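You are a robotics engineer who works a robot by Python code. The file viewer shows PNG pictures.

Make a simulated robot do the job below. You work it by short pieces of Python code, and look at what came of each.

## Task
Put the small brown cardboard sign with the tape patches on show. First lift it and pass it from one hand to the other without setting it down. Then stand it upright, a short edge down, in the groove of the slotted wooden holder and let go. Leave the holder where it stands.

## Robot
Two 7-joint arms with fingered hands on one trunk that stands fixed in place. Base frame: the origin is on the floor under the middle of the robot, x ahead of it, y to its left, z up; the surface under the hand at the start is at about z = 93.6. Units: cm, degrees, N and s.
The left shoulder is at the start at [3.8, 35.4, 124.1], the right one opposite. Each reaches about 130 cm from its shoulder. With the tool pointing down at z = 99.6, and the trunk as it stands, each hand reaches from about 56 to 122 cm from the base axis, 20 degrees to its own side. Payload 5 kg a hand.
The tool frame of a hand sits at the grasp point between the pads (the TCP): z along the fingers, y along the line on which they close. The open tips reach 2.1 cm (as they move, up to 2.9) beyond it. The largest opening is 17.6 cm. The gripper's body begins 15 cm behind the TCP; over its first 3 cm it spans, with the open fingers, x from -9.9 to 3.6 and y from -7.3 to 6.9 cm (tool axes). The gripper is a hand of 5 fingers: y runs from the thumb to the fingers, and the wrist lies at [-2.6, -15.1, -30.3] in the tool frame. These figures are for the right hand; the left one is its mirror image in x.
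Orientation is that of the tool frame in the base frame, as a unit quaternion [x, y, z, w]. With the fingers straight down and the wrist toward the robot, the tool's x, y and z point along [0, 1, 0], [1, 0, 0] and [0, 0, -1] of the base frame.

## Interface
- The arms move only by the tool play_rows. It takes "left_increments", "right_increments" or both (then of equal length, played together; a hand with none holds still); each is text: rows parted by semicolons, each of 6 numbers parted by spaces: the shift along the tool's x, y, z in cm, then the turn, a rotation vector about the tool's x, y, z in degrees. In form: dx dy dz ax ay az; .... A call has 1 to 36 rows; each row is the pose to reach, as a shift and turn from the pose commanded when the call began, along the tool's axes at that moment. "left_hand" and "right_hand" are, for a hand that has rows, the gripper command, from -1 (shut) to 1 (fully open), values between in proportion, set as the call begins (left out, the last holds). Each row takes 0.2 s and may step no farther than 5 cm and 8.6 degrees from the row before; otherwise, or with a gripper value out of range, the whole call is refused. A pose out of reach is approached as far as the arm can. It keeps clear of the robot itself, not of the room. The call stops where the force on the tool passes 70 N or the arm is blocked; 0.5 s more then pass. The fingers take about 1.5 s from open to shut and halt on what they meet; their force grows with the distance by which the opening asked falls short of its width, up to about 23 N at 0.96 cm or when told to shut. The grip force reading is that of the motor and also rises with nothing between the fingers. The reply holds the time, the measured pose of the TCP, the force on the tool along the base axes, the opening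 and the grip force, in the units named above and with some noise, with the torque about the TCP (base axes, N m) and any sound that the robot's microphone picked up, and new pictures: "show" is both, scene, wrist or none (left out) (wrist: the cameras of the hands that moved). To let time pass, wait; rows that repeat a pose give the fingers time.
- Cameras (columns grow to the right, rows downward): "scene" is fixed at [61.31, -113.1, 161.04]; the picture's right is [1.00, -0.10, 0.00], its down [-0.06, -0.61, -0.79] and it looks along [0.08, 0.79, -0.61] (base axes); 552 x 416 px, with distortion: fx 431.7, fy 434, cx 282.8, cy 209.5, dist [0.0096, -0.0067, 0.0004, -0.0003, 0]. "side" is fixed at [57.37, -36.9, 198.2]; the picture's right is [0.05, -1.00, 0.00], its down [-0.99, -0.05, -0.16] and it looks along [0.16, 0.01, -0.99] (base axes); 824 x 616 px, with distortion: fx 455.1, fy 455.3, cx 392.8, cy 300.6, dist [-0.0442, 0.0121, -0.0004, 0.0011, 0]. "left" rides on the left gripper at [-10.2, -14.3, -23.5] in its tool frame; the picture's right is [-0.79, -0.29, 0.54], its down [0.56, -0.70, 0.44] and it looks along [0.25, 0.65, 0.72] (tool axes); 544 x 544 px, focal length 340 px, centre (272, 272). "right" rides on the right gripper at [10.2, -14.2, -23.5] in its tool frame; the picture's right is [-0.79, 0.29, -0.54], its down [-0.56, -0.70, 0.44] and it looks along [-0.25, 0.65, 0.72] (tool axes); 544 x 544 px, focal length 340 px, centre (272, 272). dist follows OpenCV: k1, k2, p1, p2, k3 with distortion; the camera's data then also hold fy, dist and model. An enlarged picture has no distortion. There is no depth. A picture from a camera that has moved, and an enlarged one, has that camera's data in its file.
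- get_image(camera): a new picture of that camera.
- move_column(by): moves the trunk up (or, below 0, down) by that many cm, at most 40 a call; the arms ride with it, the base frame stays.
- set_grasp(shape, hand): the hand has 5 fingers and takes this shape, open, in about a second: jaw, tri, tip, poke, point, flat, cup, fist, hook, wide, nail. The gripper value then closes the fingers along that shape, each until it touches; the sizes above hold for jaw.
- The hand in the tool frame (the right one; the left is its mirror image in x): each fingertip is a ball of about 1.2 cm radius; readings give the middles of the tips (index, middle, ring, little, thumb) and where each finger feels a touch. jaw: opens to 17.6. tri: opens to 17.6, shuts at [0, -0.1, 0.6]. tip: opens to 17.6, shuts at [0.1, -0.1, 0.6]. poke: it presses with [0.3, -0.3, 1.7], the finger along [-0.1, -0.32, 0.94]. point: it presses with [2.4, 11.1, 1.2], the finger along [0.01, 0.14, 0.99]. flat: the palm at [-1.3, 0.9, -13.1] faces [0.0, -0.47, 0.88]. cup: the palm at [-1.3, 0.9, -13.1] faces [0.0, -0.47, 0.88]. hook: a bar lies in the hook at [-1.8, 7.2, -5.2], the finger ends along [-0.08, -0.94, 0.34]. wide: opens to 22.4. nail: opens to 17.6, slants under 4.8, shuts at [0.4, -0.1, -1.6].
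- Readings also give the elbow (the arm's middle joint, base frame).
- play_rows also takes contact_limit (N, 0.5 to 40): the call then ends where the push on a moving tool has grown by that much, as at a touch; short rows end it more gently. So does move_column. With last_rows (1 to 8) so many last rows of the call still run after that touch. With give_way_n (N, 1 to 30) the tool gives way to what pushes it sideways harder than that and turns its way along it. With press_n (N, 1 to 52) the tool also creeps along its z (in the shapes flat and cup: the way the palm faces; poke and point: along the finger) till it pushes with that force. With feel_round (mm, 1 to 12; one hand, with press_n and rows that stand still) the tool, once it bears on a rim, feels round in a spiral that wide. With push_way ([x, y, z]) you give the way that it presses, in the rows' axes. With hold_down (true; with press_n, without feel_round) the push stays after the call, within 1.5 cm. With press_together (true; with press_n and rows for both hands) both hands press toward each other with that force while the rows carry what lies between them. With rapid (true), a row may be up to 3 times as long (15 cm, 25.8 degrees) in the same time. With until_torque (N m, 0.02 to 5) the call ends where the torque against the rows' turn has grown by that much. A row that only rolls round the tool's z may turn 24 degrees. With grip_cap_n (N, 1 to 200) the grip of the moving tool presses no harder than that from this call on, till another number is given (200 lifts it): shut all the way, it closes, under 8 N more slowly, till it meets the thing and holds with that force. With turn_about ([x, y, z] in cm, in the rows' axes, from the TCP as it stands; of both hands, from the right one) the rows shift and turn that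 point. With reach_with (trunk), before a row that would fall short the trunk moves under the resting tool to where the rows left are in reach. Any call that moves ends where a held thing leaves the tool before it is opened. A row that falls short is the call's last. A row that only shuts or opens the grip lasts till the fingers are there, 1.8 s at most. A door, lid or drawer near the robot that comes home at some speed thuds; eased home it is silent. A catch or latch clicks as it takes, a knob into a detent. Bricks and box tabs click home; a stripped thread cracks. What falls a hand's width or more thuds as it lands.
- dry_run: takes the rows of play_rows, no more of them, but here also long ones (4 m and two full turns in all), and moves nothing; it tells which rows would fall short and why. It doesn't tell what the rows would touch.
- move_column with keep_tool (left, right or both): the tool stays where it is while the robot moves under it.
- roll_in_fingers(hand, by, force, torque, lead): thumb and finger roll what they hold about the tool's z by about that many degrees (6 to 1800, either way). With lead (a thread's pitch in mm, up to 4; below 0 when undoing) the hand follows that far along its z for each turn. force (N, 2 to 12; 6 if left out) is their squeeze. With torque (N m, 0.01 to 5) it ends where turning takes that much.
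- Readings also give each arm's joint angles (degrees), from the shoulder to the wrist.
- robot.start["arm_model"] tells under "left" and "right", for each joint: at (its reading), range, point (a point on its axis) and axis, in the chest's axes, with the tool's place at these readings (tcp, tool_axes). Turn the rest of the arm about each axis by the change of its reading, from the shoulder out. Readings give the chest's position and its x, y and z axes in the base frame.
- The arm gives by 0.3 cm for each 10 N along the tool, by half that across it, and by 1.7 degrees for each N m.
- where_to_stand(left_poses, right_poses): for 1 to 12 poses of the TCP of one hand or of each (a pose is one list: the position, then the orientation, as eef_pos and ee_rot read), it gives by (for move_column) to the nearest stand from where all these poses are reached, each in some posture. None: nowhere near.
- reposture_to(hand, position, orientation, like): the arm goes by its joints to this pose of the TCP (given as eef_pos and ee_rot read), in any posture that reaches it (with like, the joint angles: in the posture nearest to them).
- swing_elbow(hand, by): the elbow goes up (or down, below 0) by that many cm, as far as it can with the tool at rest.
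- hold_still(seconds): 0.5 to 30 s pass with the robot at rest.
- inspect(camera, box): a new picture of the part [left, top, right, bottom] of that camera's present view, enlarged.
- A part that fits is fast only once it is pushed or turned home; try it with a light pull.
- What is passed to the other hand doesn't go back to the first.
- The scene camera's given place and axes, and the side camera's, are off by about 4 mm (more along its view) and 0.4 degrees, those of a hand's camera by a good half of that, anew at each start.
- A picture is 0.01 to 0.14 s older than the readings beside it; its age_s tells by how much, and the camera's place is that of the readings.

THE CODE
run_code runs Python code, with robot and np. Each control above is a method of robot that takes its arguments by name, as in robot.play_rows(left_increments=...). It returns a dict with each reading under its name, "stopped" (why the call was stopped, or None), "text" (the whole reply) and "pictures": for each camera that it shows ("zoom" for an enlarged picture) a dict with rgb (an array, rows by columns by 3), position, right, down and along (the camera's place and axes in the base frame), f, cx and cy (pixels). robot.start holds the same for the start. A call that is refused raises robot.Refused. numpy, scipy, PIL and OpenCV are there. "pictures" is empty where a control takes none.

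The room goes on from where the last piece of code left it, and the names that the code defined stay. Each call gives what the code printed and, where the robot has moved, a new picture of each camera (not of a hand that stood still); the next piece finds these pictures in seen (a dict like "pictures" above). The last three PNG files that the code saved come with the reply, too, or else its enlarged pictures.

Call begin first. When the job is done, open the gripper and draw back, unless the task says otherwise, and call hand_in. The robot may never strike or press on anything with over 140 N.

Request:
begin()

```text
The code runs in /workdir/runs/start0.
time_s: 0.0
left_eef_pos: [82.87, -3.71, 124.08]
left_ee_rot: [0.706, 0.708, -0.001, 0.0]
left_force: [-0.1, -0.5, -0.6]
left_ft_torque: [-0.01, -0.02, -0.02]
left_opening: 17.54
left_grip_force: 0.1
left_shape: jaw
left_fingertips: [[-1.11, 10.04, 0.7], [1.91, 10.02, 0.73], [4.85, 10.1, -0.03], [7.51, 9.78, -3.2], [0.0, -10.13, 0.41]]
left_joint angles: [89.7, -3.7, -42.2, 80.1, 31.5, -117.1, 49.0]
left_elbow: [53.79, 29.58, 122.85]
right_eef_pos: [57.49, -71.34, 114.31]
right_ee_rot: [0.707, 0.707, 0.0, 0.0]
right_force: [-0.6, -0.1, 0.1]
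right_ft_torque: [0.0, 0.0, -0.01]
right_opening: 17.53
right_grip_force: 0.0
right_shape: jaw
right_fingertips: [[1.04, 9.98, 0.66], [-1.9, 9.99, 0.66], [-4.72, 10.14, 0.07], [-7.5, 9.82, -3.23], [0.0, -10.13, 0.38]]
right_joint angles: [14.3, 147.0, -31.8, 116.1, -23.2, 24.8, 157.6]
right_elbow: [-0.38, -64.34, 164.82]
trunk travel left (down, up): [-40.0, 40.1]
chest position: [3.49, 0.1, 124.17]
chest axes: [[0.9964, 0.0004, -0.0845], [-0.0004, 1.0, 0.0001], [0.0845, 0.0, 0.9964]]
at 0 s; pictures: scene, right, left, side
```

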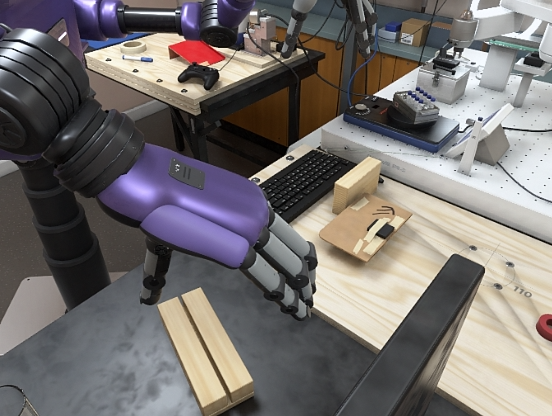

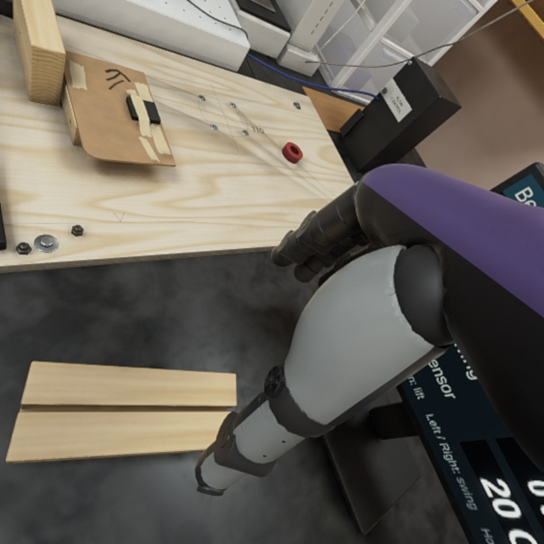

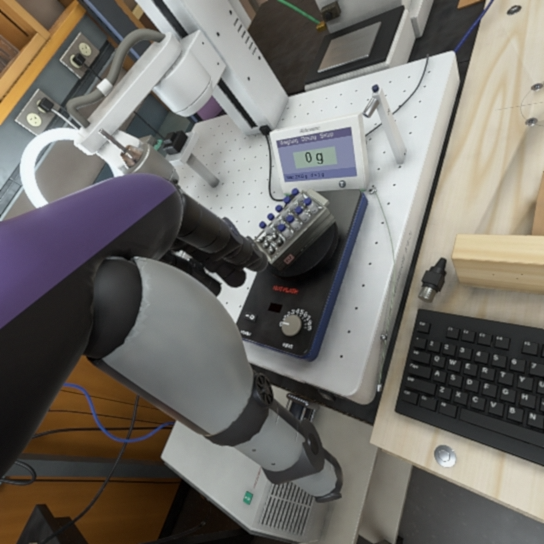

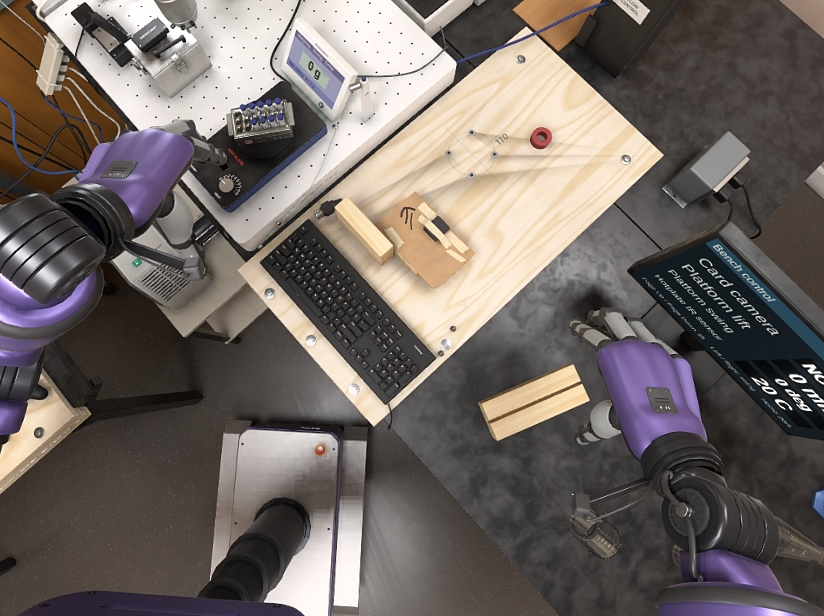

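```python
import json
print({k:(v if k not in('pictures','arm_model','text') else '...') for k,v in robot.start.items()})
print(robot.start['arm_model'])
from PIL import Image
def sv(r,name,cam='zoom'):
    Image.fromarray(r['pictures'][cam]['rgb']).save(name)
r1=robot.inspect(camera='side',box=[320,170,500,305]); sv(r1,'a.png')
r2=robot.inspect(camera='scene',box=[300,145,440,275]); sv(r2,'b.png')
r3=robot.inspect(camera='right',box=[0,0,200,200]); sv(r3,'c.png')
for r in (r1,r2,r3):
    print({k:v for k,v in r['pictures']['zoom'].items() if k!='rgb'}, r['pictures']['zoom']['rgb'].shape)
for c,p in robot.start['pictures'].items():
    print(c,{k:v for k,v in p.items() if k!='rgb'})
```

```text
{'stopped': None, 'text': '...', 'time_s': 0.0, 'left_eef_pos': [82.87, -3.71, 124.08], 'left_ee_rot': [0.706, 0.708, -0.001, 0.0], 'left_force': [-0.1, -0.5, -0.6], 'left_ft_torque': [-0.01, -0.02, -0.02], 'left_opening': 17.54, 'left_grip_force': 0.1, 'left_shape': 'jaw', 'left_fingertips': [[-1.11, 10.04, 0.7], [1.91, 10.02, 0.73], [4.85, 10.1, -0.03], [7.51, 9.78, -3.2], [0.0, -10.13, 0.41]], 'left_joint angles': [89.7, -3.7, -42.2, 80.1, 31.5, -117.1, 49.0], 'left_elbow': [53.79, 29.58, 122.85], 'right_eef_pos': [57.49, -71.34, 114.31], 'right_ee_rot': [0.707, 0.707, 0.0, 0.0], 'right_force': [-0.6, -0.1, 0.1], 'right_ft_torque': [0.0, 0.0, -0.01], 'right_opening': 17.53, 'right_grip_force': 0.0, 'right_shape': 'jaw', 'right_fingertips': [[1.04, 9.98, 0.66], [-1.9, 9.99, 0.66], [-4.72, 10.14, 0.07], [-7.5, 9.82, -3.23], [0.0, -10.13, 0.38]], 'right_joint angles': [14.3, 147.0, -31.8, 116.1, -23.2, 24.8, 157.6], 'right_elbow': [-0.38, -64.34, 164.82], 'trunk travel left (down, up)': [-40.0, 40.1], 'chest position': [3.49, 0.1, 124.17], 'chest axes': [[0.9964, 0.0004, -0.0845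], [-0.0004, 1.0, 0.0001], [0.0845, 0.0, 0.9964]], 'pictures': '...', 'arm_model': '...'}
{'left': {'at': [89.66, -3.74, -42.25, 80.1, 31.51, -117.09, 49.03], 'range': [[-66.0, 170.0], [-23.0, 147.0], [-147.0, 147.0], [2.0, 144.0], [-164.0, 164.0], [-115.0, 115.0], [-172.0, 172.0]], 'point': [[0.21, 26.85, -0.06], [0.21, 35.42, -0.06], [15.16, 34.45, 0.07], [49.84, 29.7, 3.08], [55.29, 19.98, 13.41], [59.12, -1.08, 36.3], [62.84, -1.07, 32.25]], 'axis': [[0.0, -1.0, 0.0001], [-0.0085, 0.0001, 1.0], [-0.9978, 0.0653, -0.0085], [-0.0426, -0.7387, -0.6726], [-0.1222, 0.672, -0.7304], [-0.5545, -0.6565, -0.5113], [-0.6771, -0.0012, 0.7358]], 'slides': [False, False, False, False, False, False, False], 'tcp': [77.09, -3.67, 7.66], 'tool_axes': [[-0.0017, 1.0, 0.0], [0.9952, 0.0017, 0.0979], [0.0979, 0.0002, -0.9952]]}, 'right': {'at': [14.29, 147.03, -31.8, 116.05, -23.23, 24.78, 157.65], 'range': [[-66.0, 170.0], [-23.0, 147.0], [-147.0, 147.0], [2.0, 144.0], [-164.0, 164.0], [-115.0, 115.0], [-172.0, 172.0]], 'point': [[0.21, -26.83, -0.06], [0.21, -35.4, -0.06], [-3.06, -43.55, 12.07], [-7.42, -64.19, 40.18], [6.58, -69.03, 36.78], [34.79, -73.99, 24.08], [38.52, -73.99, 20.04]], 'axis': [[0.0, -1.0, 0.0001], [-0.9654, 0.0, -0.2607], [-0.2188, -0.5441, 0.81], [0.3882, 0.7131, 0.5838], [0.9003, -0.1583, -0.4054], [0.2792, 0.9247, 0.259], [0.6775, 0.0014, -0.7355]], 'slides': [False, False, False, False, False, False, False], 'tcp': [52.77, -71.32, -4.55], 'tool_axes': [[-0.0005, 1.0, 0.0015], [0.9951, 0.0004, 0.0984], [0.0984, 0.0015, -0.9951]]}}
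{'position': array([ 57.37, -36.9 , 198.2 ]), 'right': array([ 0.0461, -0.9989,  0.    ]), 'down': array([-0.9866, -0.0455, -0.1565]), 'along': array([ 0.1564,  0.0072, -0.9877]), 'f': 2057.6, 'cx': 334.1, 'cy': 592.9, 'age_s': 0.103} (613, 824, 3)
{'position': array([  61.31, -113.1 ,  161.04]), 'right': array([ 0.9955, -0.095 ,  0.    ]), 'down': array([-0.0581, -0.6083, -0.7916]), 'along': array([ 0.0752,  0.788 , -0.6111]), 'f': 1393.2, 'cx': -5.3, 'cy': 207.1, 'age_s': 0.11} (417, 552, 3)
{'position': array([ 43.12, -61.07, 137.88]), 'right': array([ 0.2887, -0.7912,  0.539 ]), 'down': array([-0.7015, -0.558 , -0.4432]), 'along': array([ 0.6515, -0.2502, -0.7162]), 'f': 926.0, 'cx': 739.8, 'cy': 739.8, 'age_s': 0.128} (544, 544, 3)
scene {'position': array([  61.31, -113.1 ,  161.04]), 'right': array([ 0.9955, -0.095 ,  0.    ]), 'down': array([-0.0581, -0.6083, -0.7916]), 'along': array([ 0.0752,  0.788 , -0.6111]), 'f': 431.7, 'cx': 282.8, 'cy': 209.5, 'fy': 434.0, 'dist': array([ 0.0096, -0.0067,  0.0004, -0.0003,  0.    ]), 'model': 'radial', 'age_s': 0.11}
right {'position': array([ 43.12, -61.07, 137.88]), 'right': array([ 0.2887, -0.7912,  0.539 ]), 'down': array([-0.7015, -0.558 , -0.4432]), 'along': array([ 0.6515, -0.2502, -0.7162]), 'f': 340.4, 'cx': 272.0, 'cy': 272.0, 'age_s': 0.128}
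left {'position': array([ 68.55, -13.94, 147.62]), 'right': array([-0.2858, -0.7916, -0.5402]), 'down': array([-0.7044,  0.5557, -0.4416]), 'along': array([ 0.6497,  0.2543, -0.7164]), 'f': 340.4, 'cx': 272.0, 'cy': 272.0, 'age_s': 0.112}
side {'position': array([ 57.37, -36.9 , 198.2 ]), 'right': array([ 0.0461, -0.9989,  0.    ]), 'down': array([-0.9866, -0.0455, -0.1565]), 'along': array([ 0.1564,  0.0072, -0.9877]), 'f': 455.1, 'cx': 392.8, 'cy': 300.6, 'fy': 455.3, 'dist': array([-0.0442,  0.0121, -0.0004,  0.0011,  0.    ]), 'model': 'radial', 'age_s': 0.103}
at 0 s; pictures: a.png, b.png, c.png
```

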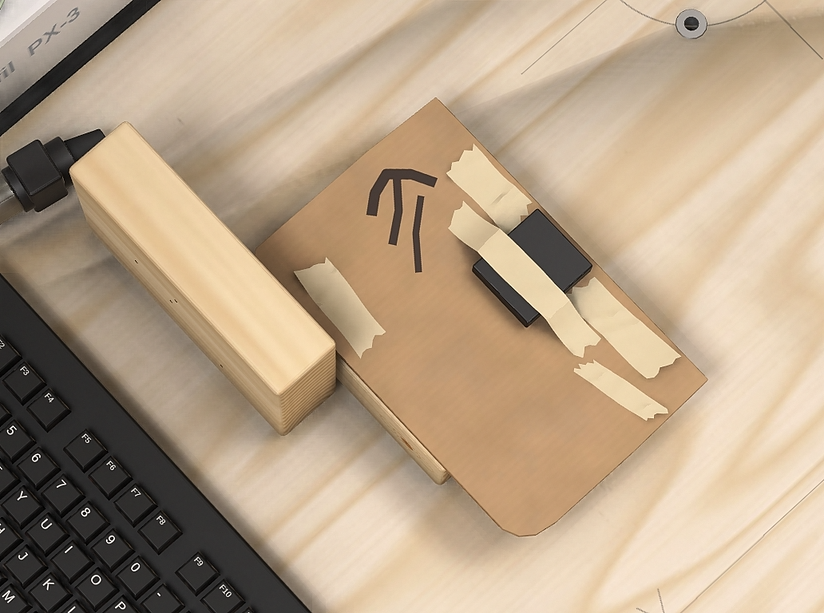

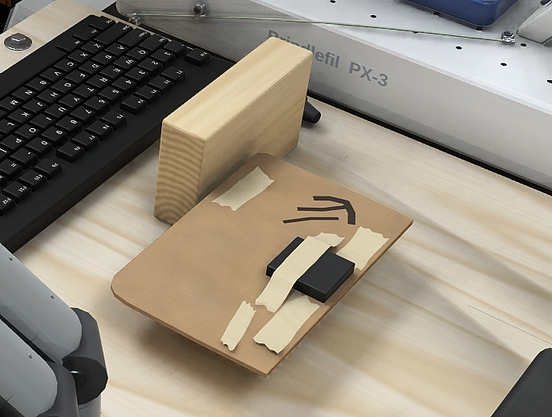

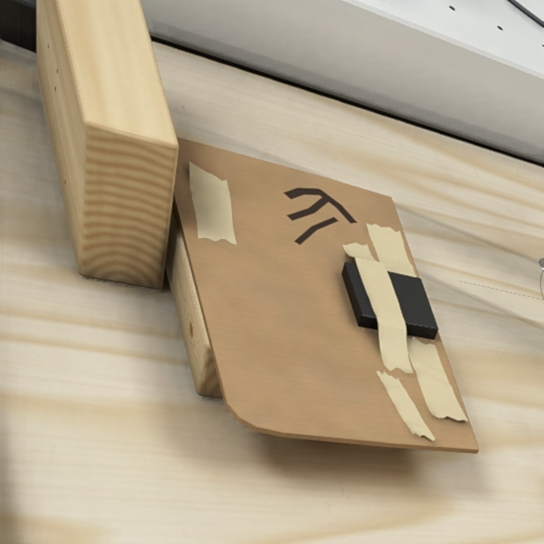

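```python
import cv2
from scipy.spatial.transform import Rotation as Rot
np.set_printoptions(precision=2,suppress=True)
def ray(p,u,v):
    if 'dist' in p and np.any(np.array(p['dist'])!=0):
        K=np.array([[p['f'],0,p['cx']],[0,p.get('fy',p['f']),p['cy']],[0,0,1]])
        x,y=cv2.undistortPoints(np.array([[[u,v]]],float),K,np.array(p['dist'],float))[0,0]
    else:
        x=(u-p['cx'])/p['f']; y=(v-p['cy'])/p.get('fy',p['f'])
    d=np.array(p['along'])+x*np.array(p['right'])+y*np.array(p['down'])
    return np.array(p['position'],float),d/np.linalg.norm(d)
def proj(p,X):
    X=np.array(X,float)-p['position']
    c=np.array([X@p['right'],X@p['down'],X@p['along']])
    x,y=c[0]/c[2],c[1]/c[2]
    if 'dist' in p:
        k1,k2,p1,p2,k3=p['dist']; r2=x*x+y*y; s=1+k1*r2+k2*r2*r2+k3*r2**3
        x,y=x*s+2*p1*x*y+p2*(r2+2*x*x), y*s+p1*(r2+2*y*y)+2*p2*x*y
    return np.array([p['cx']+p['f']*x,p['cy']+p.get('fy',p['f'])*y])
def tri(*obs):
    A=np.zeros((3,3));b=np.zeros(3);rs=[]
    for p,u,v in obs:
        o,d=ray(p,u,v);M=np.eye(3)-np.outer(d,d);A+=M;b+=M@o;rs.append((o,M))
    X=np.linalg.solve(A,b)
    return X,np.array([np.linalg.norm(M@(X-o)) for o,M in rs])
def onz(p,u,v,z):
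    o,d=ray(p,u,v);return o+d*(z-o[2])/d[2]
A,B,C=[r['pictures']['zoom'] for r in (r1,r2,r3)]
print('far right corner',tri((A,436,97),(B,413,220),(C,392,196)))
print('near right corner',tri((A,707,379),(B,267,374),(C,479,450)))
print('black top corner',tri((A,592,264),(B,324,294),(C,438,331)))
print('tall block top near right',tri((A,335,345),(B,205,138),(C,179,144)))
print('tall block top near left',tri((A,281,397),(B,163,119),(C,85,124)))
print('tall block bottom near left',tri((A,282,436),(B,154,216),(C,79,273)))
print('tall block top far right',tri((A,128,121),(B,312,46)))
print('riser bottom near',tri((A,443,486),(C,198,394)))
print('tape tip',tri((A,668,412),(B,233,351),(C,436,440)))
print('stroke',tri((A,418,272),(B,283,221),(C,298,241)))
r4=robot.inspect(camera='side',box=[460,345,610,457]); sv(r4,'a.png')
r5=robot.inspect(camera='scene',box=[130,275,290,415]); sv(r5,'b.png')
r6=robot.inspect(camera='right',box=[0,290,250,540]); sv(r6,'c.png')
```

```text
far right corner (array([ 97.73, -39.85, 100.67]), array([0.41, 0.22, 0.38]))
near right corner (array([ 83.89, -53.63, 100.6 ]), array([0.4 , 0.16, 0.3 ]))
black top corner (array([ 89.08, -47.76, 101.45]), array([0.49, 0.25, 0.38]))
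tall block top near right (array([ 83.42, -35.61, 105.51]), array([0.3 , 0.33, 0.41]))
tall block top near left (array([ 80.83, -33.17, 105.48]), array([0.32, 0.45, 0.55]))
tall block bottom near left (array([ 80.95, -33.03,  96.91]), array([0.36, 0.27, 0.38]))
tall block top far right (array([ 93.65, -25.58, 106.71]), array([0.06, 0.06]))
riser bottom near (array([ 78.98, -41.15,  96.46]), array([0.32, 0.32]))
tape tip (array([ 82.13, -51.76, 100.93]), array([0.33, 0.13, 0.27]))
stroke (array([ 88.57, -39.39, 100.89]), array([0.36, 0.24, 0.35]))
at 0 s; pictures: a.png, b.png, c.png
```

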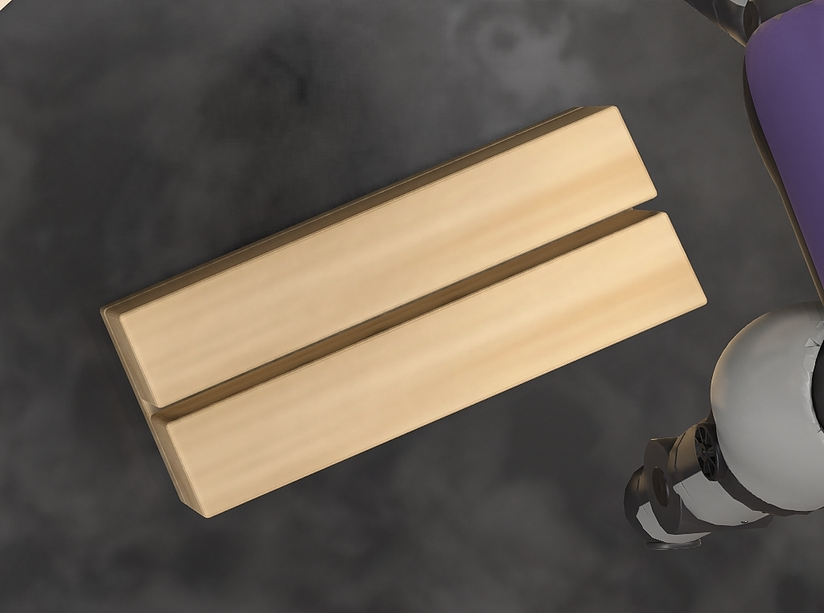

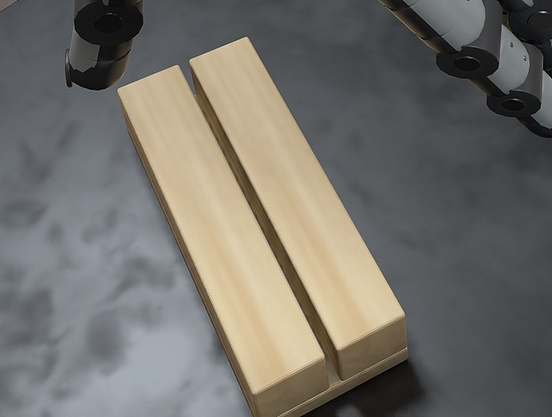

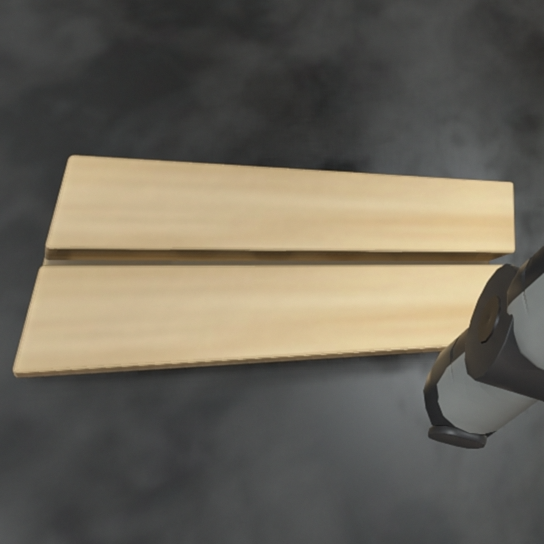

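```python
D,E,F=[r['pictures']['zoom'] for r in (r4,r5,r6)]
H={}
H['farL']=tri((D,120,314),(E,247,37),(F,70,155))
H['gfarL']=tri((D,159,407),(E,189,60),(F,46,248))
H['gnearL']=tri((D,167,422),(E,178,65),(F,40,266))
H['nearL']=tri((D,207,518),(E,117,90),(F,13,372))
H['farR']=tri((D,616,105),(E,405,315),(F,513,182))
H['gfarR']=tri((D,657,196),(E,339,350),(F,515,252))
H['gnearR']=tri((D,666,212),(E,325,358))
H['nearR']=tri((D,707,302),(E,251,394))
for k,v in H.items(): print(k,v)
print('groove floor R',onz(E,343,381,94.6),'base bottom',onz(E,409,358,93.6))
for uv in [(436,97),(707,379),(520,537),(500,527),(545,533),(258,250),(443,486),(335,375)]:
    print(uv,onz(A,*uv,100.7))
for uv in [(413,220),(267,374),(112,291),(260,152)]:
    print(uv,onz(B,*uv,100.7))
for uv in [(392,196),(479,450),(250,425),(225,400),(178,138)]:
    print(uv,onz(C,*uv,100.7))
S=robot.start['pictures']
print('board corners', [onz(S['side'],*uv,96.5) for uv in [(375,426),(238,270),(663,155),(526,27)]])
print('kbd', [onz(S['side'],*uv,98) for uv in [(386,404),(260,261),(308,220),(436,358)]])
print('monitor top', tri((S['side'],628,269),(S['scene'],453,254)), tri((S['side'],640,262),(S['scene'],486,268)))
```

```text
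farL (array([ 51.46, -56.07,  99.51]), array([0.35, 0.37, 0.1 ]))
gfarL (array([ 48.02, -57.68,  99.56]), array([0.31, 0.39, 0.11]))
gnearL (array([ 47.41, -57.97,  99.52]), array([0.36, 0.42, 0.14]))
nearL (array([ 43.95, -59.59,  99.52]), array([0.25, 0.45, 0.23]))
farR (array([ 60.64, -75.68,  99.03]), array([0.38, 0.43, 0.36]))
gfarR (array([ 57.18, -77.3 ,  99.02]), array([0.3 , 0.37, 0.34]))
gnearR (array([ 56.45, -77.84,  99.2 ]), array([0.32, 0.32]))
nearR (array([ 52.94, -79.4 ,  99.25]), array([0.4, 0.4]))
groove floor R [ 56.71 -76.63  94.6 ] base bottom [ 60.25 -75.11  93.6 ]
(436, 97) [ 98.06 -40.11 100.7 ]
(707, 379) [ 84.2  -53.87 100.7 ]
(520, 537) [ 75.95 -45.01 100.7 ]
(500, 527) [ 76.39 -44.03 100.7 ]
(545, 533) [ 76.2  -46.21 100.7 ]
(258, 250) [ 89.73 -31.66 100.7 ]
(443, 486) [ 78.28 -41.21 100.7 ]
(335, 375) [ 83.56 -35.74 100.7 ]
(413, 220) [ 97.76 -39.55 100.7 ]
(267, 374) [ 83.77 -53.56 100.7 ]
(112, 291) [ 75.55 -45.01 100.7 ]
(260, 152) [ 89.1  -30.47 100.7 ]
(392, 196) [ 97.05 -39.91 100.7 ]
(479, 450) [ 83.38 -53.56 100.7 ]
(250, 425) [ 75.35 -45.42 100.7 ]
(225, 400) [ 75.73 -43.88 100.7 ]
(178, 138) [ 89.02 -31.9  100.7 ]
board corners [array([ 45.71, -33.55,  96.5 ]), array([78.94, -0.24, 96.5 ]), array([112.17, -99.92,  96.5 ]), array([145.48, -66.75,  96.5 ])]
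kbd [array([ 50.62, -35.74,  98.  ]), array([80.93, -5.62, 98.  ]), array([ 91.08, -15.81,  98.  ]), array([ 60.98, -46.19,  98.  ])]
monitor top (array([ 80.58, -77.32, 124.57]), array([4.43, 4.43])) (array([ 82.47, -79.99, 124.67]), array([5.1, 5.1]))
at 0 s; pictures: none, as the robot has not moved
```

```python
print('monitor topleft',tri((S['side'],728,222),(S['scene'],453,254)), tri((S['side'],734,226),(S['scene'],486,268)))
print('monitor bottomleft', tri((S['side'],628,269),(S['right'],395,388)))
AM=robot.start['arm_model']
def fk(side,q,st,full=False):
    m=AM[side];Rc=np.array(st['chest axes']).T;pc=np.array(st['chest position'])
    R=np.eye(3);t=np.zeros(3);pts=[];axs=[]
    for i in range(7):
        a=np.array(m['axis'][i]);a/=np.linalg.norm(a);p=np.array(m['point'][i])
        pts.append(pc+Rc@(R@p+t));axs.append(Rc@R@a)
        Ri=Rot.from_rotvec(a*np.radians(q[i]-m['at'][i])).as_matrix()
        t=t+R@(p-Ri@p);R=R@Ri
    P=pc+Rc@(R@np.array(m['tcp'])+t);Rt=Rc@R@np.array(m['tool_axes']).T
    return (P,Rt,np.array(pts),np.array(axs)) if full else (P,Rt)
st=robot.start
for s in('left','right'):
    P,Rt,pts,axs=fk(s,st[s+'_joint angles'],st,True);print(P,Rt,pts)
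U=np.array([1,1,0])/2**.5;V=np.array([-1,1,0])/2**.5;Z=np.array([0,0,1.])
def mk(y,z):
    z=np.array(z,float);z/=np.linalg.norm(z);y=np.array(y,float);y-=z*(y@z);y/=np.linalg.norm(y)
    return np.column_stack([np.cross(y,z),y,z])
def quat(R): return Rot.from_matrix(R).as_quat().tolist()
def pose(st,s): return np.array(st[s+'_eef_pos']),Rot.from_quat(st[s+'_ee_rot']).as_matrix()
def rel(P0,R0,P,R): return np.r_[R0.T@(P-P0),np.degrees(Rot.from_matrix(R0.T@R).as_rotvec())]
def fmt(rows): return '; '.join(' '.join('%.3f'%x for x in r) for r in rows)
Rp=mk(-V,-Z);Pp=29.5*U-90.95*V+101*Z;print(Pp)
print(robot.where_to_stand(left_poses=[list(Pp)+quat(Rp),list(Pp+12*Z)+quat(Rp)])['text'])
P0,R0=pose(st,'left')
print(robot.dry_run(left_increments=fmt([rel(P0,R0,Pp+23*Z,Rp),rel(P0,R0,Pp+12*Z,Rp),rel(P0,R0,Pp,Rp)]))['text'])
```

```text
monitor topleft (array([ 80.71, -85.69, 133.8 ]), array([1.06, 1.06])) (array([ 81.69, -87.6 , 133.32]), array([0.25, 0.25]))
monitor bottomleft (array([ 76.58, -94.09, 100.81]), array([8.3, 8.3]))
[ 80.98  -3.47 125.37] [[-0.    1.    0.01]
 [ 1.    0.   -0.  ]
 [-0.    0.01 -1.  ]] [[  3.68  26.95 124.1 ]
 [  3.68  35.52 124.1 ]
 [ 18.59  34.57 122.97]
 [ 53.4   29.86 123.07]
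 [ 59.71  20.15 132.91]
 [ 65.47  -0.88 155.41]
 [ 68.84  -0.87 151.07]]
[ 55.68 -71.13 115.12] [[-0.    1.    0.01]
 [ 1.    0.    0.  ]
 [ 0.    0.01 -1.  ]] [[  3.7  -26.73 124.09]
 [  3.71 -35.3  124.09]
 [  1.48 -43.46 136.45]
 [ -0.49 -64.11 164.81]
 [ 13.18 -68.94 160.23]
 [ 40.21 -73.86 145.17]
 [ 43.58 -73.85 140.83]]
[ 85.17 -43.45 101.  ]
by: None
left hand would fall short: row 1, 2, 3 (row 1: joint 2 at its end (1 is at the shoulder); short by 10.9 cm and 12.0 degrees; no clear posture reaches the last pose from here; it does with the tool turned by [0.0, -30.0, 0.0] degrees about the base axes; with reach_with the robot looks for a place from which the rows are in reach)
left fingertips at the last pose, as now bent (base frame): [[91.2, -51.2, 100.4], [93.4, -49.1, 100.3], [95.5, -47.1, 101.0], [97.2, -45.0, 104.2], [77.8, -36.2, 100.6]]
at 0 s; pictures: scene, side
```

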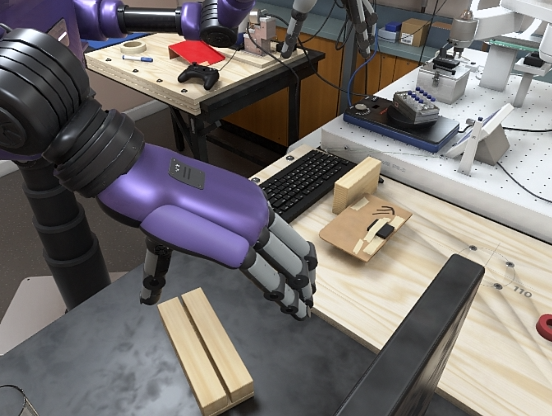

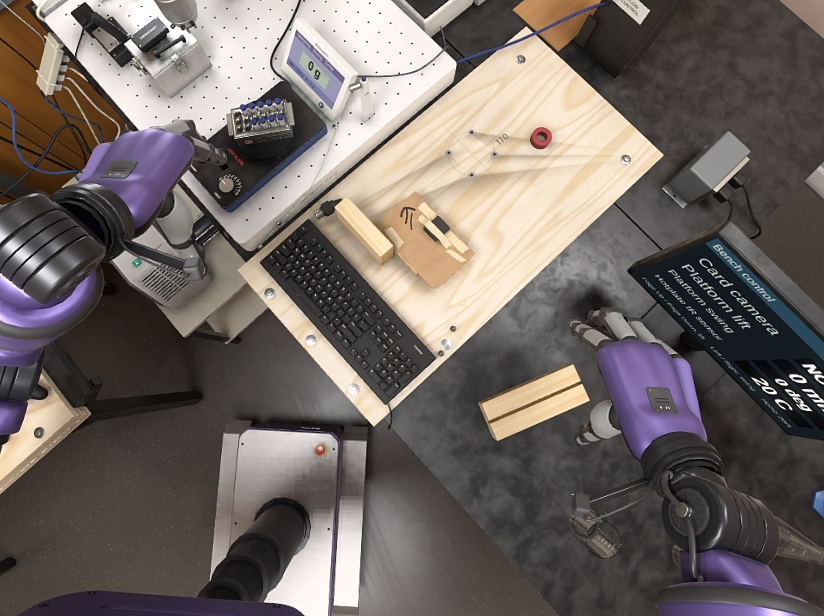

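```python
import time
t=time.time()
for th in (0,5,10,15,20,30):
    out=[]
    for ph in (-20,-10,0,10,20):
        R=Rp@Rot.from_euler('x',-th,degrees=True).as_matrix()@Rot.from_euler('y',ph,degrees=True).as_matrix()
        r=robot.where_to_stand(left_poses=[list(Pp)+quat(R)])
        out.append(r.get('by'))
    print('lean',th,(Rp@Rot.from_euler('x',-th,degrees=True).as_matrix())[:,2],out,time.time()-t)
g=np.array([9.1,-19.7,0]);g/=np.linalg.norm(g);n=np.cross(Z,g)
Gc=np.array([52.3,-67.7,99.3]);print(g,n)
for sg in (1,-1):
    out=[]
    for al in (-15,0,15,30,45,60):
        a=np.radians(al)
        R=mk(sg*n,np.cos(a)*g-np.sin(a)*Z);P=Gc-4*g+12*Z
        out.append(robot.where_to_stand(left_poses=[list(P)+quat(R)]).get('by'))
    print('left insert',sg,out,time.time()-t)
```

```text
lean 0 [ 0.  0. -1.] [None, None, None, None, None] 0.3720865249633789
lean 5 [ 0.06 -0.06 -1.  ] [None, None, None, None, None] 0.8719053268432617
lean 10 [ 0.12 -0.12 -0.98] [None, None, None, None, None] 1.2280051708221436
lean 15 [ 0.18 -0.18 -0.97] [None, -10.0, 0.0, 0.0, None] 1.572676420211792
lean 20 [ 0.24 -0.24 -0.94] [-10.0, 0.0, 0.0, 0.0, -10.0] 1.9215710163116455
lean 30 [ 0.35 -0.35 -0.87] [-20.0, -10.0, -10.0, -10.0, -10.0] 2.3105661869049072
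[ 0.42 -0.91  0.  ] [ 0.91  0.42 -0.  ]
left insert 1 [None, None, None, None, None, None] 2.786871910095215
left insert -1 [-20.0, -10.0, 0.0, None, None, None] 3.2397258281707764
at 0 s; pictures: scene, side
```

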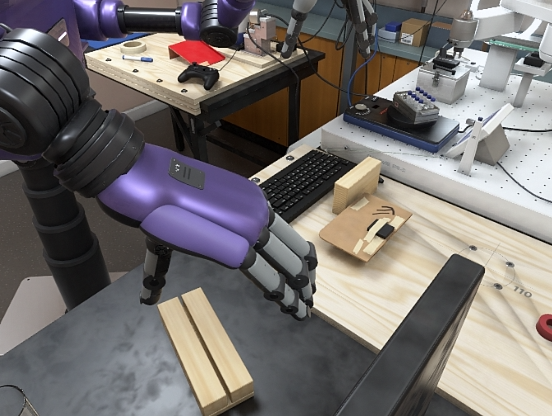

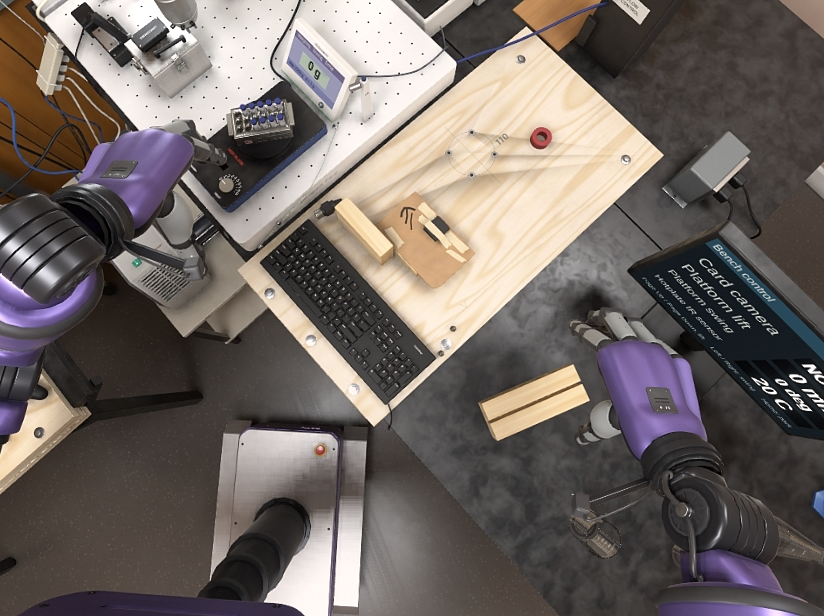

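```python
st=robot.hold_still(seconds=0.5);print(st['text'])
for s in('left','right'):
    P,Rt=fk(s,st[s+'_joint angles'],st);print(P,st[s+'_eef_pos'])
Pp=29*U-90.95*V+101*Z
P0,R0=pose(st,'right')
print(robot.dry_run(right_increments=fmt([rel(P0,R0,P0+8*Z,R0),rel(P0,R0,Pp+20*Z,Rp),rel(P0,R0,Pp+10*Z,Rp),rel(P0,R0,Pp,Rp)]))['text'])
```

```text
time_s: 0.5
left_eef_pos: [82.82, -3.69, 124.06]
left_ee_rot: [0.706, 0.708, -0.001, 0.0]
left_force: [-0.8, 1.1, 0.9]
left_mean force: [0.07, -0.04, 0.26]
left_ft_torque: [0.03, 0.0, 0.02]
left_opening: 17.54
left_grip_force: 0.0
left_shape: jaw
left_fingertips: [[-1.11, 10.04, 0.7], [1.91, 10.02, 0.73], [4.85, 10.1, -0.03], [7.51, 9.78, -3.2], [0.0, -10.13, 0.41]]
left_joint angles: [89.6, -3.7, -42.2, 80.1, 31.6, -117.2, 49.0]
left_elbow: [53.79, 29.58, 122.85]
right_eef_pos: [57.44, -71.32, 114.29]
right_ee_rot: [0.707, 0.707, -0.001, -0.001]
right_force: [-0.5, 0.1, 0.3]
right_mean force: [-0.14, -0.12, 0.08]
right_ft_torque: [0.01, -0.01, 0.02]
right_opening: 17.53
right_grip_force: 0.1
right_shape: jaw
right_fingertips: [[1.04, 9.98, 0.66], [-1.9, 9.99, 0.66], [-4.72, 10.14, 0.07], [-7.5, 9.82, -3.23], [0.0, -10.13, 0.38]]
right_joint angles: [14.3, 147.0, -31.8, 116.1, -23.2, 24.8, 157.7]
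right_elbow: [-0.38, -64.34, 164.82]
trunk travel left (down, up): [-40.0, 40.1]
chest position: [3.48, 0.09, 124.17]
chest axes: [[0.9964, 0.0004, -0.0843], [-0.0004, 1.0, 0.0002], [0.0843, -0.0001, 0.9964]]
[ 80.9   -3.46 125.21] [82.82, -3.69, 124.06]
[ 55.68 -71.13 115.13] [57.44, -71.32, 114.29]
right hand would fall short: row 2, 3, 4 (row 2: joint 2, 7 at its end (1 is at the shoulder); short by 36.2 cm and 42.0 degrees; another posture of the arm reaches the last pose; with reach_with the robot looks for a place from which the rows are in reach)
right fingertips at the last pose, as now bent (base frame): [[92.5, -50.0, 100.7], [90.4, -52.2, 100.6], [88.4, -54.3, 101.2], [86.3, -56.0, 104.4], [77.5, -36.6, 100.8]]
at 1 s; pictures: scene, side
```

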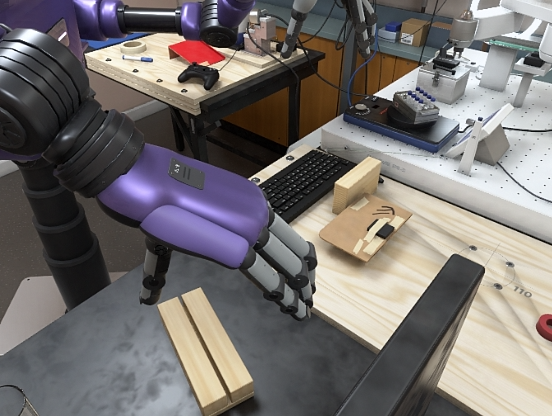

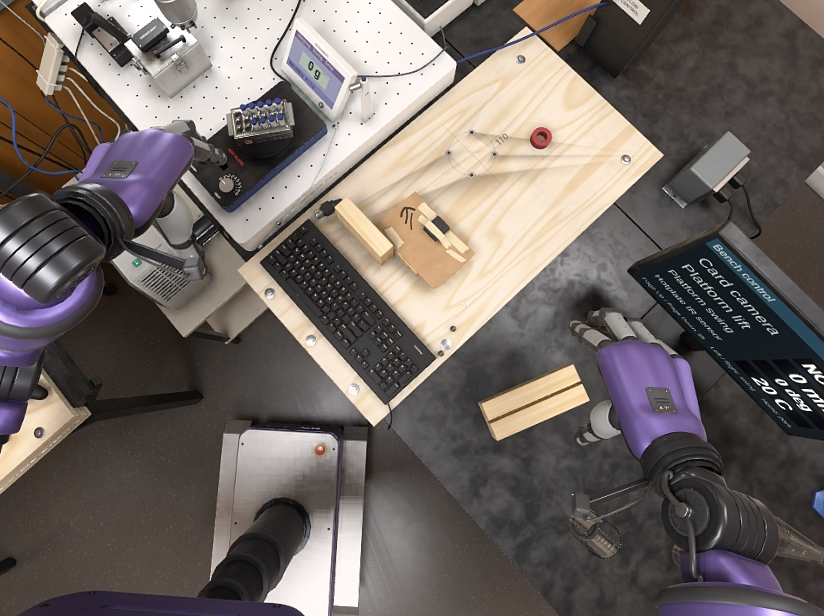

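```python
from scipy.optimize import least_squares
LIM=np.array(AM['left']['range'])
def ik(side,P,R,q0,st,w=0.002):
    q0=np.clip(np.array(q0,float),LIM[:,0]+.5,LIM[:,1]-.5)
    def f(q):
        p,r=fk(side,q,st)
        return np.r_[p-P,np.degrees(Rot.from_matrix(r@R.T).as_rotvec())*.5,w*(q-q0)]
    def J(q):
        p,r,pts,ax=fk(side,q,st,True);k=np.pi/180
        return np.vstack([np.cross(ax,p-pts).T*k,ax.T*.5,w*np.eye(7)])
    s=least_squares(f,q0,J,bounds=(LIM[:,0],LIM[:,1]),max_nfev=60)
    return s.x,np.linalg.norm(s.fun[:6])
def margin(q): return np.min(np.minimum(q-LIM[:,0],LIM[:,1]-q))
rng=np.random.default_rng(0)
def sols(side,P,R,N=40,show=12):
    out=[]
    for i in range(N):
        q,e=ik(side,P,R,rng.uniform(LIM[:,0],LIM[:,1])*0.8+0.2*LIM.mean(1),st)
        if e<0.1: out.append(q)
    out.sort(key=lambda q:-margin(q))
    for q in out[:show]:
        pts=fk(side,q,st,True)[2];print(np.round(q),'m %.0f'%margin(q),'elbow',np.round(pts[3]),'wrist',np.round(pts[5]))
    return out
t=time.time()
print('right pick');s1=sols('right',Pp+15*Z,Rp,show=20)
a=np.radians(15);Ri=mk(-n,np.cos(a)*g-np.sin(a)*Z);Pi=Gc-4*g+11*Z
print('left insert');s2=sols('left',Pi,Ri,show=20)
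print(time.time()-t)
```

```text
right pick
[ 130.   40. -116.   92.   79.  -88.   91.] m 27 elbow [ 37. -65. 146.] wrist [ 72. -35. 146.]
[ 128.   41. -114.   92. -102.   90.  -89.] m 25 elbow [ 38. -65. 145.] wrist [ 72. -35. 146.]
[ 121.   43. -103.   92. -108.   96.  -91.] m 19 elbow [ 39. -67. 141.] wrist [ 72. -35. 146.]
[ 141.   34. -134.   92.   89.  -77.   92.] m 13 elbow [ 35. -61. 153.] wrist [ 72. -35. 146.]
[ 111.   44.  -89.   92.   65. -103.   86.] m 12 elbow [ 41. -67. 136.] wrist [ 72. -35. 146.]
[ 111.   44.  -89.   92. -115.  103.  -94.] m 12 elbow [ 41. -67. 136.] wrist [ 72. -35. 146.]
[-54. 139.  69.  92.  77. -91.  90.] m 8 elbow [ 38. -66. 144.] wrist [ 72. -35. 146.]
[ 101.   42.  -75.   92.   57. -110.   82.] m 5 elbow [ 42. -66. 130.] wrist [ 72. -35. 146.]
[ 100.   42.  -73.   92. -124.  110.  -98.] m 5 elbow [ 43. -66. 129.] wrist [ 72. -35. 146.]
[  94.   40.  -63.   92.   49. -115.   78.] m 0 elbow [ 44. -65. 125.] wrist [ 72. -35. 146.]
[  74.  -23.   26.   92.  -62. -105.    1.] m 0 elbow [ 48. -17. 111.] wrist [ 72. -35. 146.]
[-38. 147.  43.  92.  91. -75.  92.] m 0 elbow [ 35. -60. 154.] wrist [ 72. -35. 146.]
[  94.   40.  -63.   92. -131.  115. -102.] m 0 elbow [ 44. -65. 125.] wrist [ 72. -35. 146.]
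[  70.  -13.   14.   92.  130.  115. -172.] m 0 elbow [ 50. -25. 107.] wrist [ 72. -35. 146.]
[-38. 147.  43.  92.  91. -75.  92.] m 0 elbow [ 35. -60. 154.] wrist [ 72. -35. 146.]
[-38. 147.  43.  92.  91. -75.  92.] m 0 elbow [ 35. -60. 155.] wrist [ 72. -35. 146.]
[  70.  -13.   14.   92.  130.  115. -172.] m 0 elbow [ 50. -25. 107.] wrist [ 72. -35. 146.]
[  94.   40.  -63.   92.   49. -115.   78.] m 0 elbow [ 44. -65. 125.] wrist [ 72. -35. 146.]
[  94.   40.  -63.   92.   49. -115.   78.] m 0 elbow [ 44. -65. 125.] wrist [ 72. -35. 146.]
[  94.   40.  -63.   92.   49. -115.   78.] m 0 elbow [ 44. -65. 125.] wrist [ 72. -35. 146.]
left insert
[ 90. -21. -90.  69. -47.  17.  51.] m 2 elbow [ 49.  14. 121.] wrist [ 52. -32. 121.]
[ 89. -21. -89.  69. -49.  18.  52.] m 2 elbow [ 49.  14. 121.] wrist [ 52. -32. 121.]
[ 88. -21. -88.  69. -54.  19.  55.] m 2 elbow [ 49.  14. 119.] wrist [ 52. -32. 121.]
[ 95. -21. -96.  69. -24.  14.  35.] m 2 elbow [ 49.  14. 125.] wrist [ 52. -32. 121.]
[ 98. -22. -99.  69.  -8.  13.  23.] m 1 elbow [ 49.  14. 127.] wrist [ 52. -32. 121.]
[  99.  -22. -100.   69.   -5.   13.   20.] m 1 elbow [ 49.  14. 127.] wrist [ 52. -32. 121.]
[ 100.  -22. -101.   69.   -0.   13.   17.] m 1 elbow [ 49.  14. 128.] wrist [ 52. -32. 121.]
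[ 77. -22. -76.  69. -79.  29.  66.] m 1 elbow [ 47.  13. 112.] wrist [ 52. -32. 121.]
[ 76. -23. -75.  69. -80.  30.  66.] m 0 elbow [ 47.  13. 111.] wrist [ 52. -32. 121.]
[ 105.  -23. -106.   69.   26.   14.   -3.] m 0 elbow [ 48.  13. 131.] wrist [ 52. -32. 121.]
[ 75. -23. -74.  69. -83.  31.  67.] m 0 elbow [ 46.  13. 110.] wrist [ 52. -32. 121.]
[ 105.  -23. -106.   69.   29.   15.   -6.] m 0 elbow [ 48.  13. 132.] wrist [ 52. -32. 121.]
[ 75. -23. -74.  69. -83.  32.  67.] m 0 elbow [ 46.  13. 110.] wrist [ 52. -32. 121.]
[ 75. -23. -74.  69. -83.  32.  67.] m 0 elbow [ 46.  13. 110.] wrist [ 52. -32. 121.]
[ 106.  -23. -107.   70. -148.  -15.  172.] m 0 elbow [ 48.  13. 132.] wrist [ 52. -32. 121.]
[ 105.  -23. -106.   69.   30.   15.   -6.] m 0 elbow [ 48.  13. 132.] wrist [ 52. -32. 121.]
[ 105.  -23. -107.   69.   30.   15.   -6.] m 0 elbow [ 48.  13. 132.] wrist [ 52. -32. 121.]
[ 105.  -23. -106.   69.   29.   15.   -6.] m 0 elbow [ 48.  13. 132.] wrist [ 52. -32. 121.]
[  75.  -23.  -73.   69.   97.  -32. -113.] m 0 elbow [ 46.  13. 110.] wrist [ 52. -32. 121.]
[  75.  -23.  -73.   69.   97.  -32. -113.] m 0 elbow [ 46.  13. 110.] wrist [ 52. -32. 121.]
2.804835557937622
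at 1 s; pictures: none, as the robot has not moved
```

```python
al=np.radians(12)
def left_in_sign(al=al,u=5.5,v=3.5):
    return np.array([u,v,0.]),mk([0,0,1],[-np.sin(al),-np.cos(al),0])
pl,Rl=left_in_sign()
Rs0=np.column_stack([U,V,Z])
for Cs in ([86,-42,130],[78,-36,130]):
    Cs=np.array(Cs,float)
    print('handover',Cs);sols('left',Cs+Rs0@pl,Rs0@Rl,show=6)
    print(' right');sols('right',Cs-2*U,Rp,show=4)
Rsi=np.column_stack([Z,-g,-n]);Ci=Gc-2.5*g;Ci[2]=94.8+9.75
print('insert');sols('left',Ci+Rsi@pl,Rsi@Rl,show=6)
q0=np.array(st['right_joint angles'])
for qg in ([130,40,-116,92,79,-88,91],[128,41,-114,92,-102,90,-89],[-54,139,69,92,77,-91,90]):
    print(qg)
    for s in np.linspace(0,1,9):
        P,R,pts,_=fk('right',q0+(np.array(qg)-q0)*s,st,True);print('  ',np.round(P),np.round(pts[3]),np.round(pts[5]))
```

```text
handover [ 86. -42. 130.]
[ 76.  -0. -74.  70.  82.  30. -18.] m 23 elbow [ 51.  32. 110.] wrist [ 73.  -9. 115.]
[ 74.  -1. -71.  70.  79.  28. -18.] m 22 elbow [ 51.  31. 109.] wrist [ 73.  -9. 115.]
[ 74.  -1. -71.  70.  79.  28. -18.] m 22 elbow [ 51.  31. 108.] wrist [ 73.  -9. 115.]
[ 73.  -2. -68.  70.  75.  26. -17.] m 21 elbow [ 51.  31. 107.] wrist [ 73.  -9. 115.]
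[ 64.  -6. -54.  70.  48.  17.  -3.] m 17 elbow [ 47.  27. 101.] wrist [ 73.  -9. 115.]
[ 61.  -8. -49.  70.  34.  14.   7.] m 15 elbow [ 46.  26. 100.] wrist [ 73.  -9. 115.]
 right
[ 144.   32. -127.   82.  -86.   86.  -98.] m 20 elbow [ 33. -60. 156.] wrist [ 72. -35. 160.]
[ 135.   37. -111.   82.  -96.   96.  -98.] m 19 elbow [ 36. -62. 151.] wrist [ 72. -35. 160.]
[ 131.   38. -105.   82.   80.  -99.   81.] m 16 elbow [ 38. -63. 148.] wrist [ 72. -35. 160.]
[ 130.   38. -103.   82. -101.  100.  -99.] m 15 elbow [ 38. -63. 148.] wrist [ 72. -35. 160.]
handover [ 78. -36. 130.]
[ 75.  10. -77.  90. 100.  33. -37.] m 33 elbow [ 51.  41. 109.] wrist [ 65.  -3. 115.]
[ 70.   9. -71.  90. -83. -28. 141.] m 31 elbow [ 50.  40. 105.] wrist [ 65.  -3. 115.]
[ 73.  10. -74.  90. -81. -31. 142.] m 30 elbow [ 51.  40. 107.] wrist [ 65.  -3. 115.]
[ 60.   4. -58.  90.  87.  16. -40.] m 27 elbow [46. 36. 98.] wrist [ 65.  -3. 115.]
[ 59.   3. -56.  90. -96. -14. 141.] m 26 elbow [46. 35. 97.] wrist [ 65.  -3. 115.]
[ 55.   0. -51.  90.  75.   9. -35.] m 23 elbow [44. 33. 95.] wrist [ 65.  -3. 115.]
 right
[ 150.   33. -126.   94.  -83.   89.  -88.] m 20 elbow [ 30. -60. 159.] wrist [ 64. -29. 160.]
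[130.  39. -97.  94. -99. 108. -89.] m 7 elbow [ 37. -64. 148.] wrist [ 64. -29. 160.]
[-37. 144.  64.  94.  91. -96.  92.] m 3 elbow [ 33. -62. 155.] wrist [ 64. -29. 160.]
[-35. 145.  61.  94.  93. -94.  92.] m 2 elbow [ 32. -61. 156.] wrist [ 64. -29. 160.]
insert
[ 88. -18. -91.  75. -48.  14.  49.] m 5 elbow [ 50.  17. 120.] wrist [ 51. -30. 119.]
[ 84. -18. -87.  75. -62.  17.  58.] m 5 elbow [ 49.  17. 117.] wrist [ 51. -30. 119.]
[ 93. -18. -96.  75. -22.  11.  29.] m 5 elbow [ 50.  16. 123.] wrist [ 51. -30. 119.]
[ 94. -18. -96.  75. -21.  11.  28.] m 5 elbow [ 50.  16. 123.] wrist [ 51. -30. 119.]
[ 96. -18. -98.  75.  -7.  10.  17.] m 5 elbow [ 50.  16. 125.] wrist [ 51. -30. 119.]
[  97.  -19. -100.   75.    6.   10.    6.] m 4 elbow [ 50.  16. 126.] wrist [ 51. -30. 119.]
[130, 40, -116, 92, 79, -88, 91]
   [ 56. -71. 115.] [ -1. -64. 165.] [ 40. -74. 145.]
   [ 62. -79. 119.] [ -7. -73. 155.] [ 35. -83. 140.]
   [ 67. -86. 119.] [ -9. -80. 143.] [ 35. -87. 131.]
   [ 73. -89. 114.] [ -4. -84. 132.] [ 41. -86. 124.]
   [ 82. -84. 108.] [  5. -85. 125.] [ 50. -80. 120.]
   [ 89. -73. 104.] [ 16. -84. 123.] [ 60. -71. 122.]
   [ 93. -59. 104.] [ 27. -80. 127.] [ 68. -59. 128.]
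   [ 91. -49. 109.] [ 34. -73. 135.] [ 72. -46. 137.]
   [ 85. -43. 117.] [ 37. -65. 147.] [ 72. -34. 147.]
[128, 41, -114, 92, -102, 90, -89]
   [ 56. -71. 115.] [ -1. -64. 165.] [ 40. -74. 145.]
   [ 51. -79. 110.] [ -7. -73. 155.] [ 35. -83. 140.]
   [ 51. -82. 102.] [ -9. -80. 143.] [ 35. -87. 132.]
   [ 57. -79.  95.] [ -5. -84. 132.] [ 41. -86. 124.]
   [ 67. -71.  93.] [  4. -85. 125.] [ 50. -81. 120.]
   [ 75. -59.  94.] [ 15. -84. 123.] [ 60. -71. 122.]
   [ 80. -49.  98.] [ 26. -80. 126.] [ 68. -60. 127.]
   [ 83. -43. 104.] [ 34. -74. 134.] [ 72. -47. 136.]
   [ 85. -44. 116.] [ 38. -66. 145.] [ 72. -35. 146.]
[-54, 139, 69, 92, 77, -91, 90]
   [ 56. -71. 115.] [ -1. -64. 165.] [ 40. -74. 145.]
   [ 71. -64. 121.] [  6. -64. 165.] [ 48. -68. 146.]
   [ 82. -57. 127.] [ 12. -64. 164.] [ 55. -61. 146.]
   [ 91. -51. 132.] [ 18. -64. 162.] [ 60. -55. 145.]
   [ 96. -49. 134.] [ 23. -64. 160.] [ 64. -48. 145.]
   [ 98. -47. 132.] [ 28. -65. 157.] [ 67. -43. 144.]
   [ 97. -47. 128.] [ 32. -65. 153.] [ 69. -38. 145.]
   [ 93. -46. 121.] [ 36. -65. 149.] [ 71. -35. 145.]
   [ 85. -43. 115.] [ 38. -65. 144.] [ 72. -34. 146.]
at 1 s; pictures: none, as the robot has not moved
```

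```python
def ikbest(side,P,R,q0):
    # slide along the null space to the best margin
    q,e=ik(side,P,R,q0,st);best=(margin(q) if e<.1 else -e,q)
    for sgn in(1,-1):
        qq=q.copy()
        for k in range(25):
            p,r,pts,ax=fk(side,qq,st,True);J=np.vstack([np.cross(ax,p-pts).T,ax.T*30])
            nv=np.linalg.svd(J)[2][-1]
            if k==0: nv*=sgn*np.sign(nv[2])
            elif nv@prev<0: nv=-nv
            prev=nv
            qq,e=ik(side,P,R,qq+3*nv,st)
            if e>.1 or margin(qq)<0.6: break
            if margin(qq)>best[0]: best=(margin(qq),qq)
    return best
for h in(0,15,25,32):
    m,q=ikbest('right',Pp+h*Z,Rp,[-54,139,69,92,77,-91,90]);print(h,round(m),np.round(q),np.round(fk('right',q,st,True)[2][3]))
Pw=np.array([68,-12,135.]);Rw=Rs0@Rl
m,qw=ikbest('left',Pw,Rw,[76,0,-74,70,82,30,-18]);print(m,qw)
q0=np.array(st['left_joint angles'])
for s in np.linspace(0,1,9):
    P,R,pts,_=fk('left',q0+(qw-q0)*s,st,True);print('  ',np.round(P),np.round(pts[3]),np.round(pts[5]),'cam',np.round(P+R@[-10.2,-14.3,-23.5]))
print('rack',tri((S['side'],262,120),(S['scene'],418,98),(S['left'],293,215)))
print('display top',tri((S['side'],298,18),(S['left'],270,128)))
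```

```text
0 8 [-58. 138.  59.  97.  72. -81. 100.] [ 39. -66. 141.]
15 9 [-56. 138.  73.  92.  75. -94.  90.] [ 38. -66. 143.]
25 7 [ -58.  140.   86.   85.   72. -103.   82.] [ 40. -65. 143.]
32 4 [ -56.  143.   90.   79.   72. -107.   77.] [ 40. -63. 145.]
23.8014318857346 [ 80.3   33.52 -80.09 120.2  117.97  38.92 -47.98]
   [ 81.  -3. 125.] [ 53.  30. 123.] [ 66.  -1. 155.] cam [ 66. -14. 149.]
   [ 82. -10. 125.] [ 54.  34. 122.] [ 65.   0. 152.] cam [ 61. -12. 145.]
   [ 79. -17. 124.] [ 54.  38. 121.] [ 64.   2. 148.] cam [ 57.  -9. 141.]
   [ 74. -22. 125.] [ 53.  41. 119.] [ 63.   3. 144.] cam [ 54.  -5. 137.]
   [ 68. -26. 126.] [ 52.  45. 118.] [ 62.   5. 139.] cam [ 51.  -3. 133.]
   [ 63. -26. 129.] [ 51.  49. 117.] [ 60.   7. 134.] cam [ 49.  -0. 129.]
   [ 61. -24. 133.] [ 50.  53. 116.] [ 59.   9. 129.] cam [ 48.   1. 125.]
   [ 63. -19. 135.] [ 48.  57. 115.] [ 56.  12. 125.] cam [ 47.   1. 123.]
   [ 68. -12. 135.] [ 46.  60. 114.] [ 54.  15. 120.] cam [ 47.   2. 121.]
rack (array([106.81,  -8.17, 113.79]), array([0.3 , 0.73, 0.49]))
display top (array([131.9 , -12.62, 112.32]), array([0.31, 0.31]))
at 1 s; pictures: none, as the robot has not moved
```

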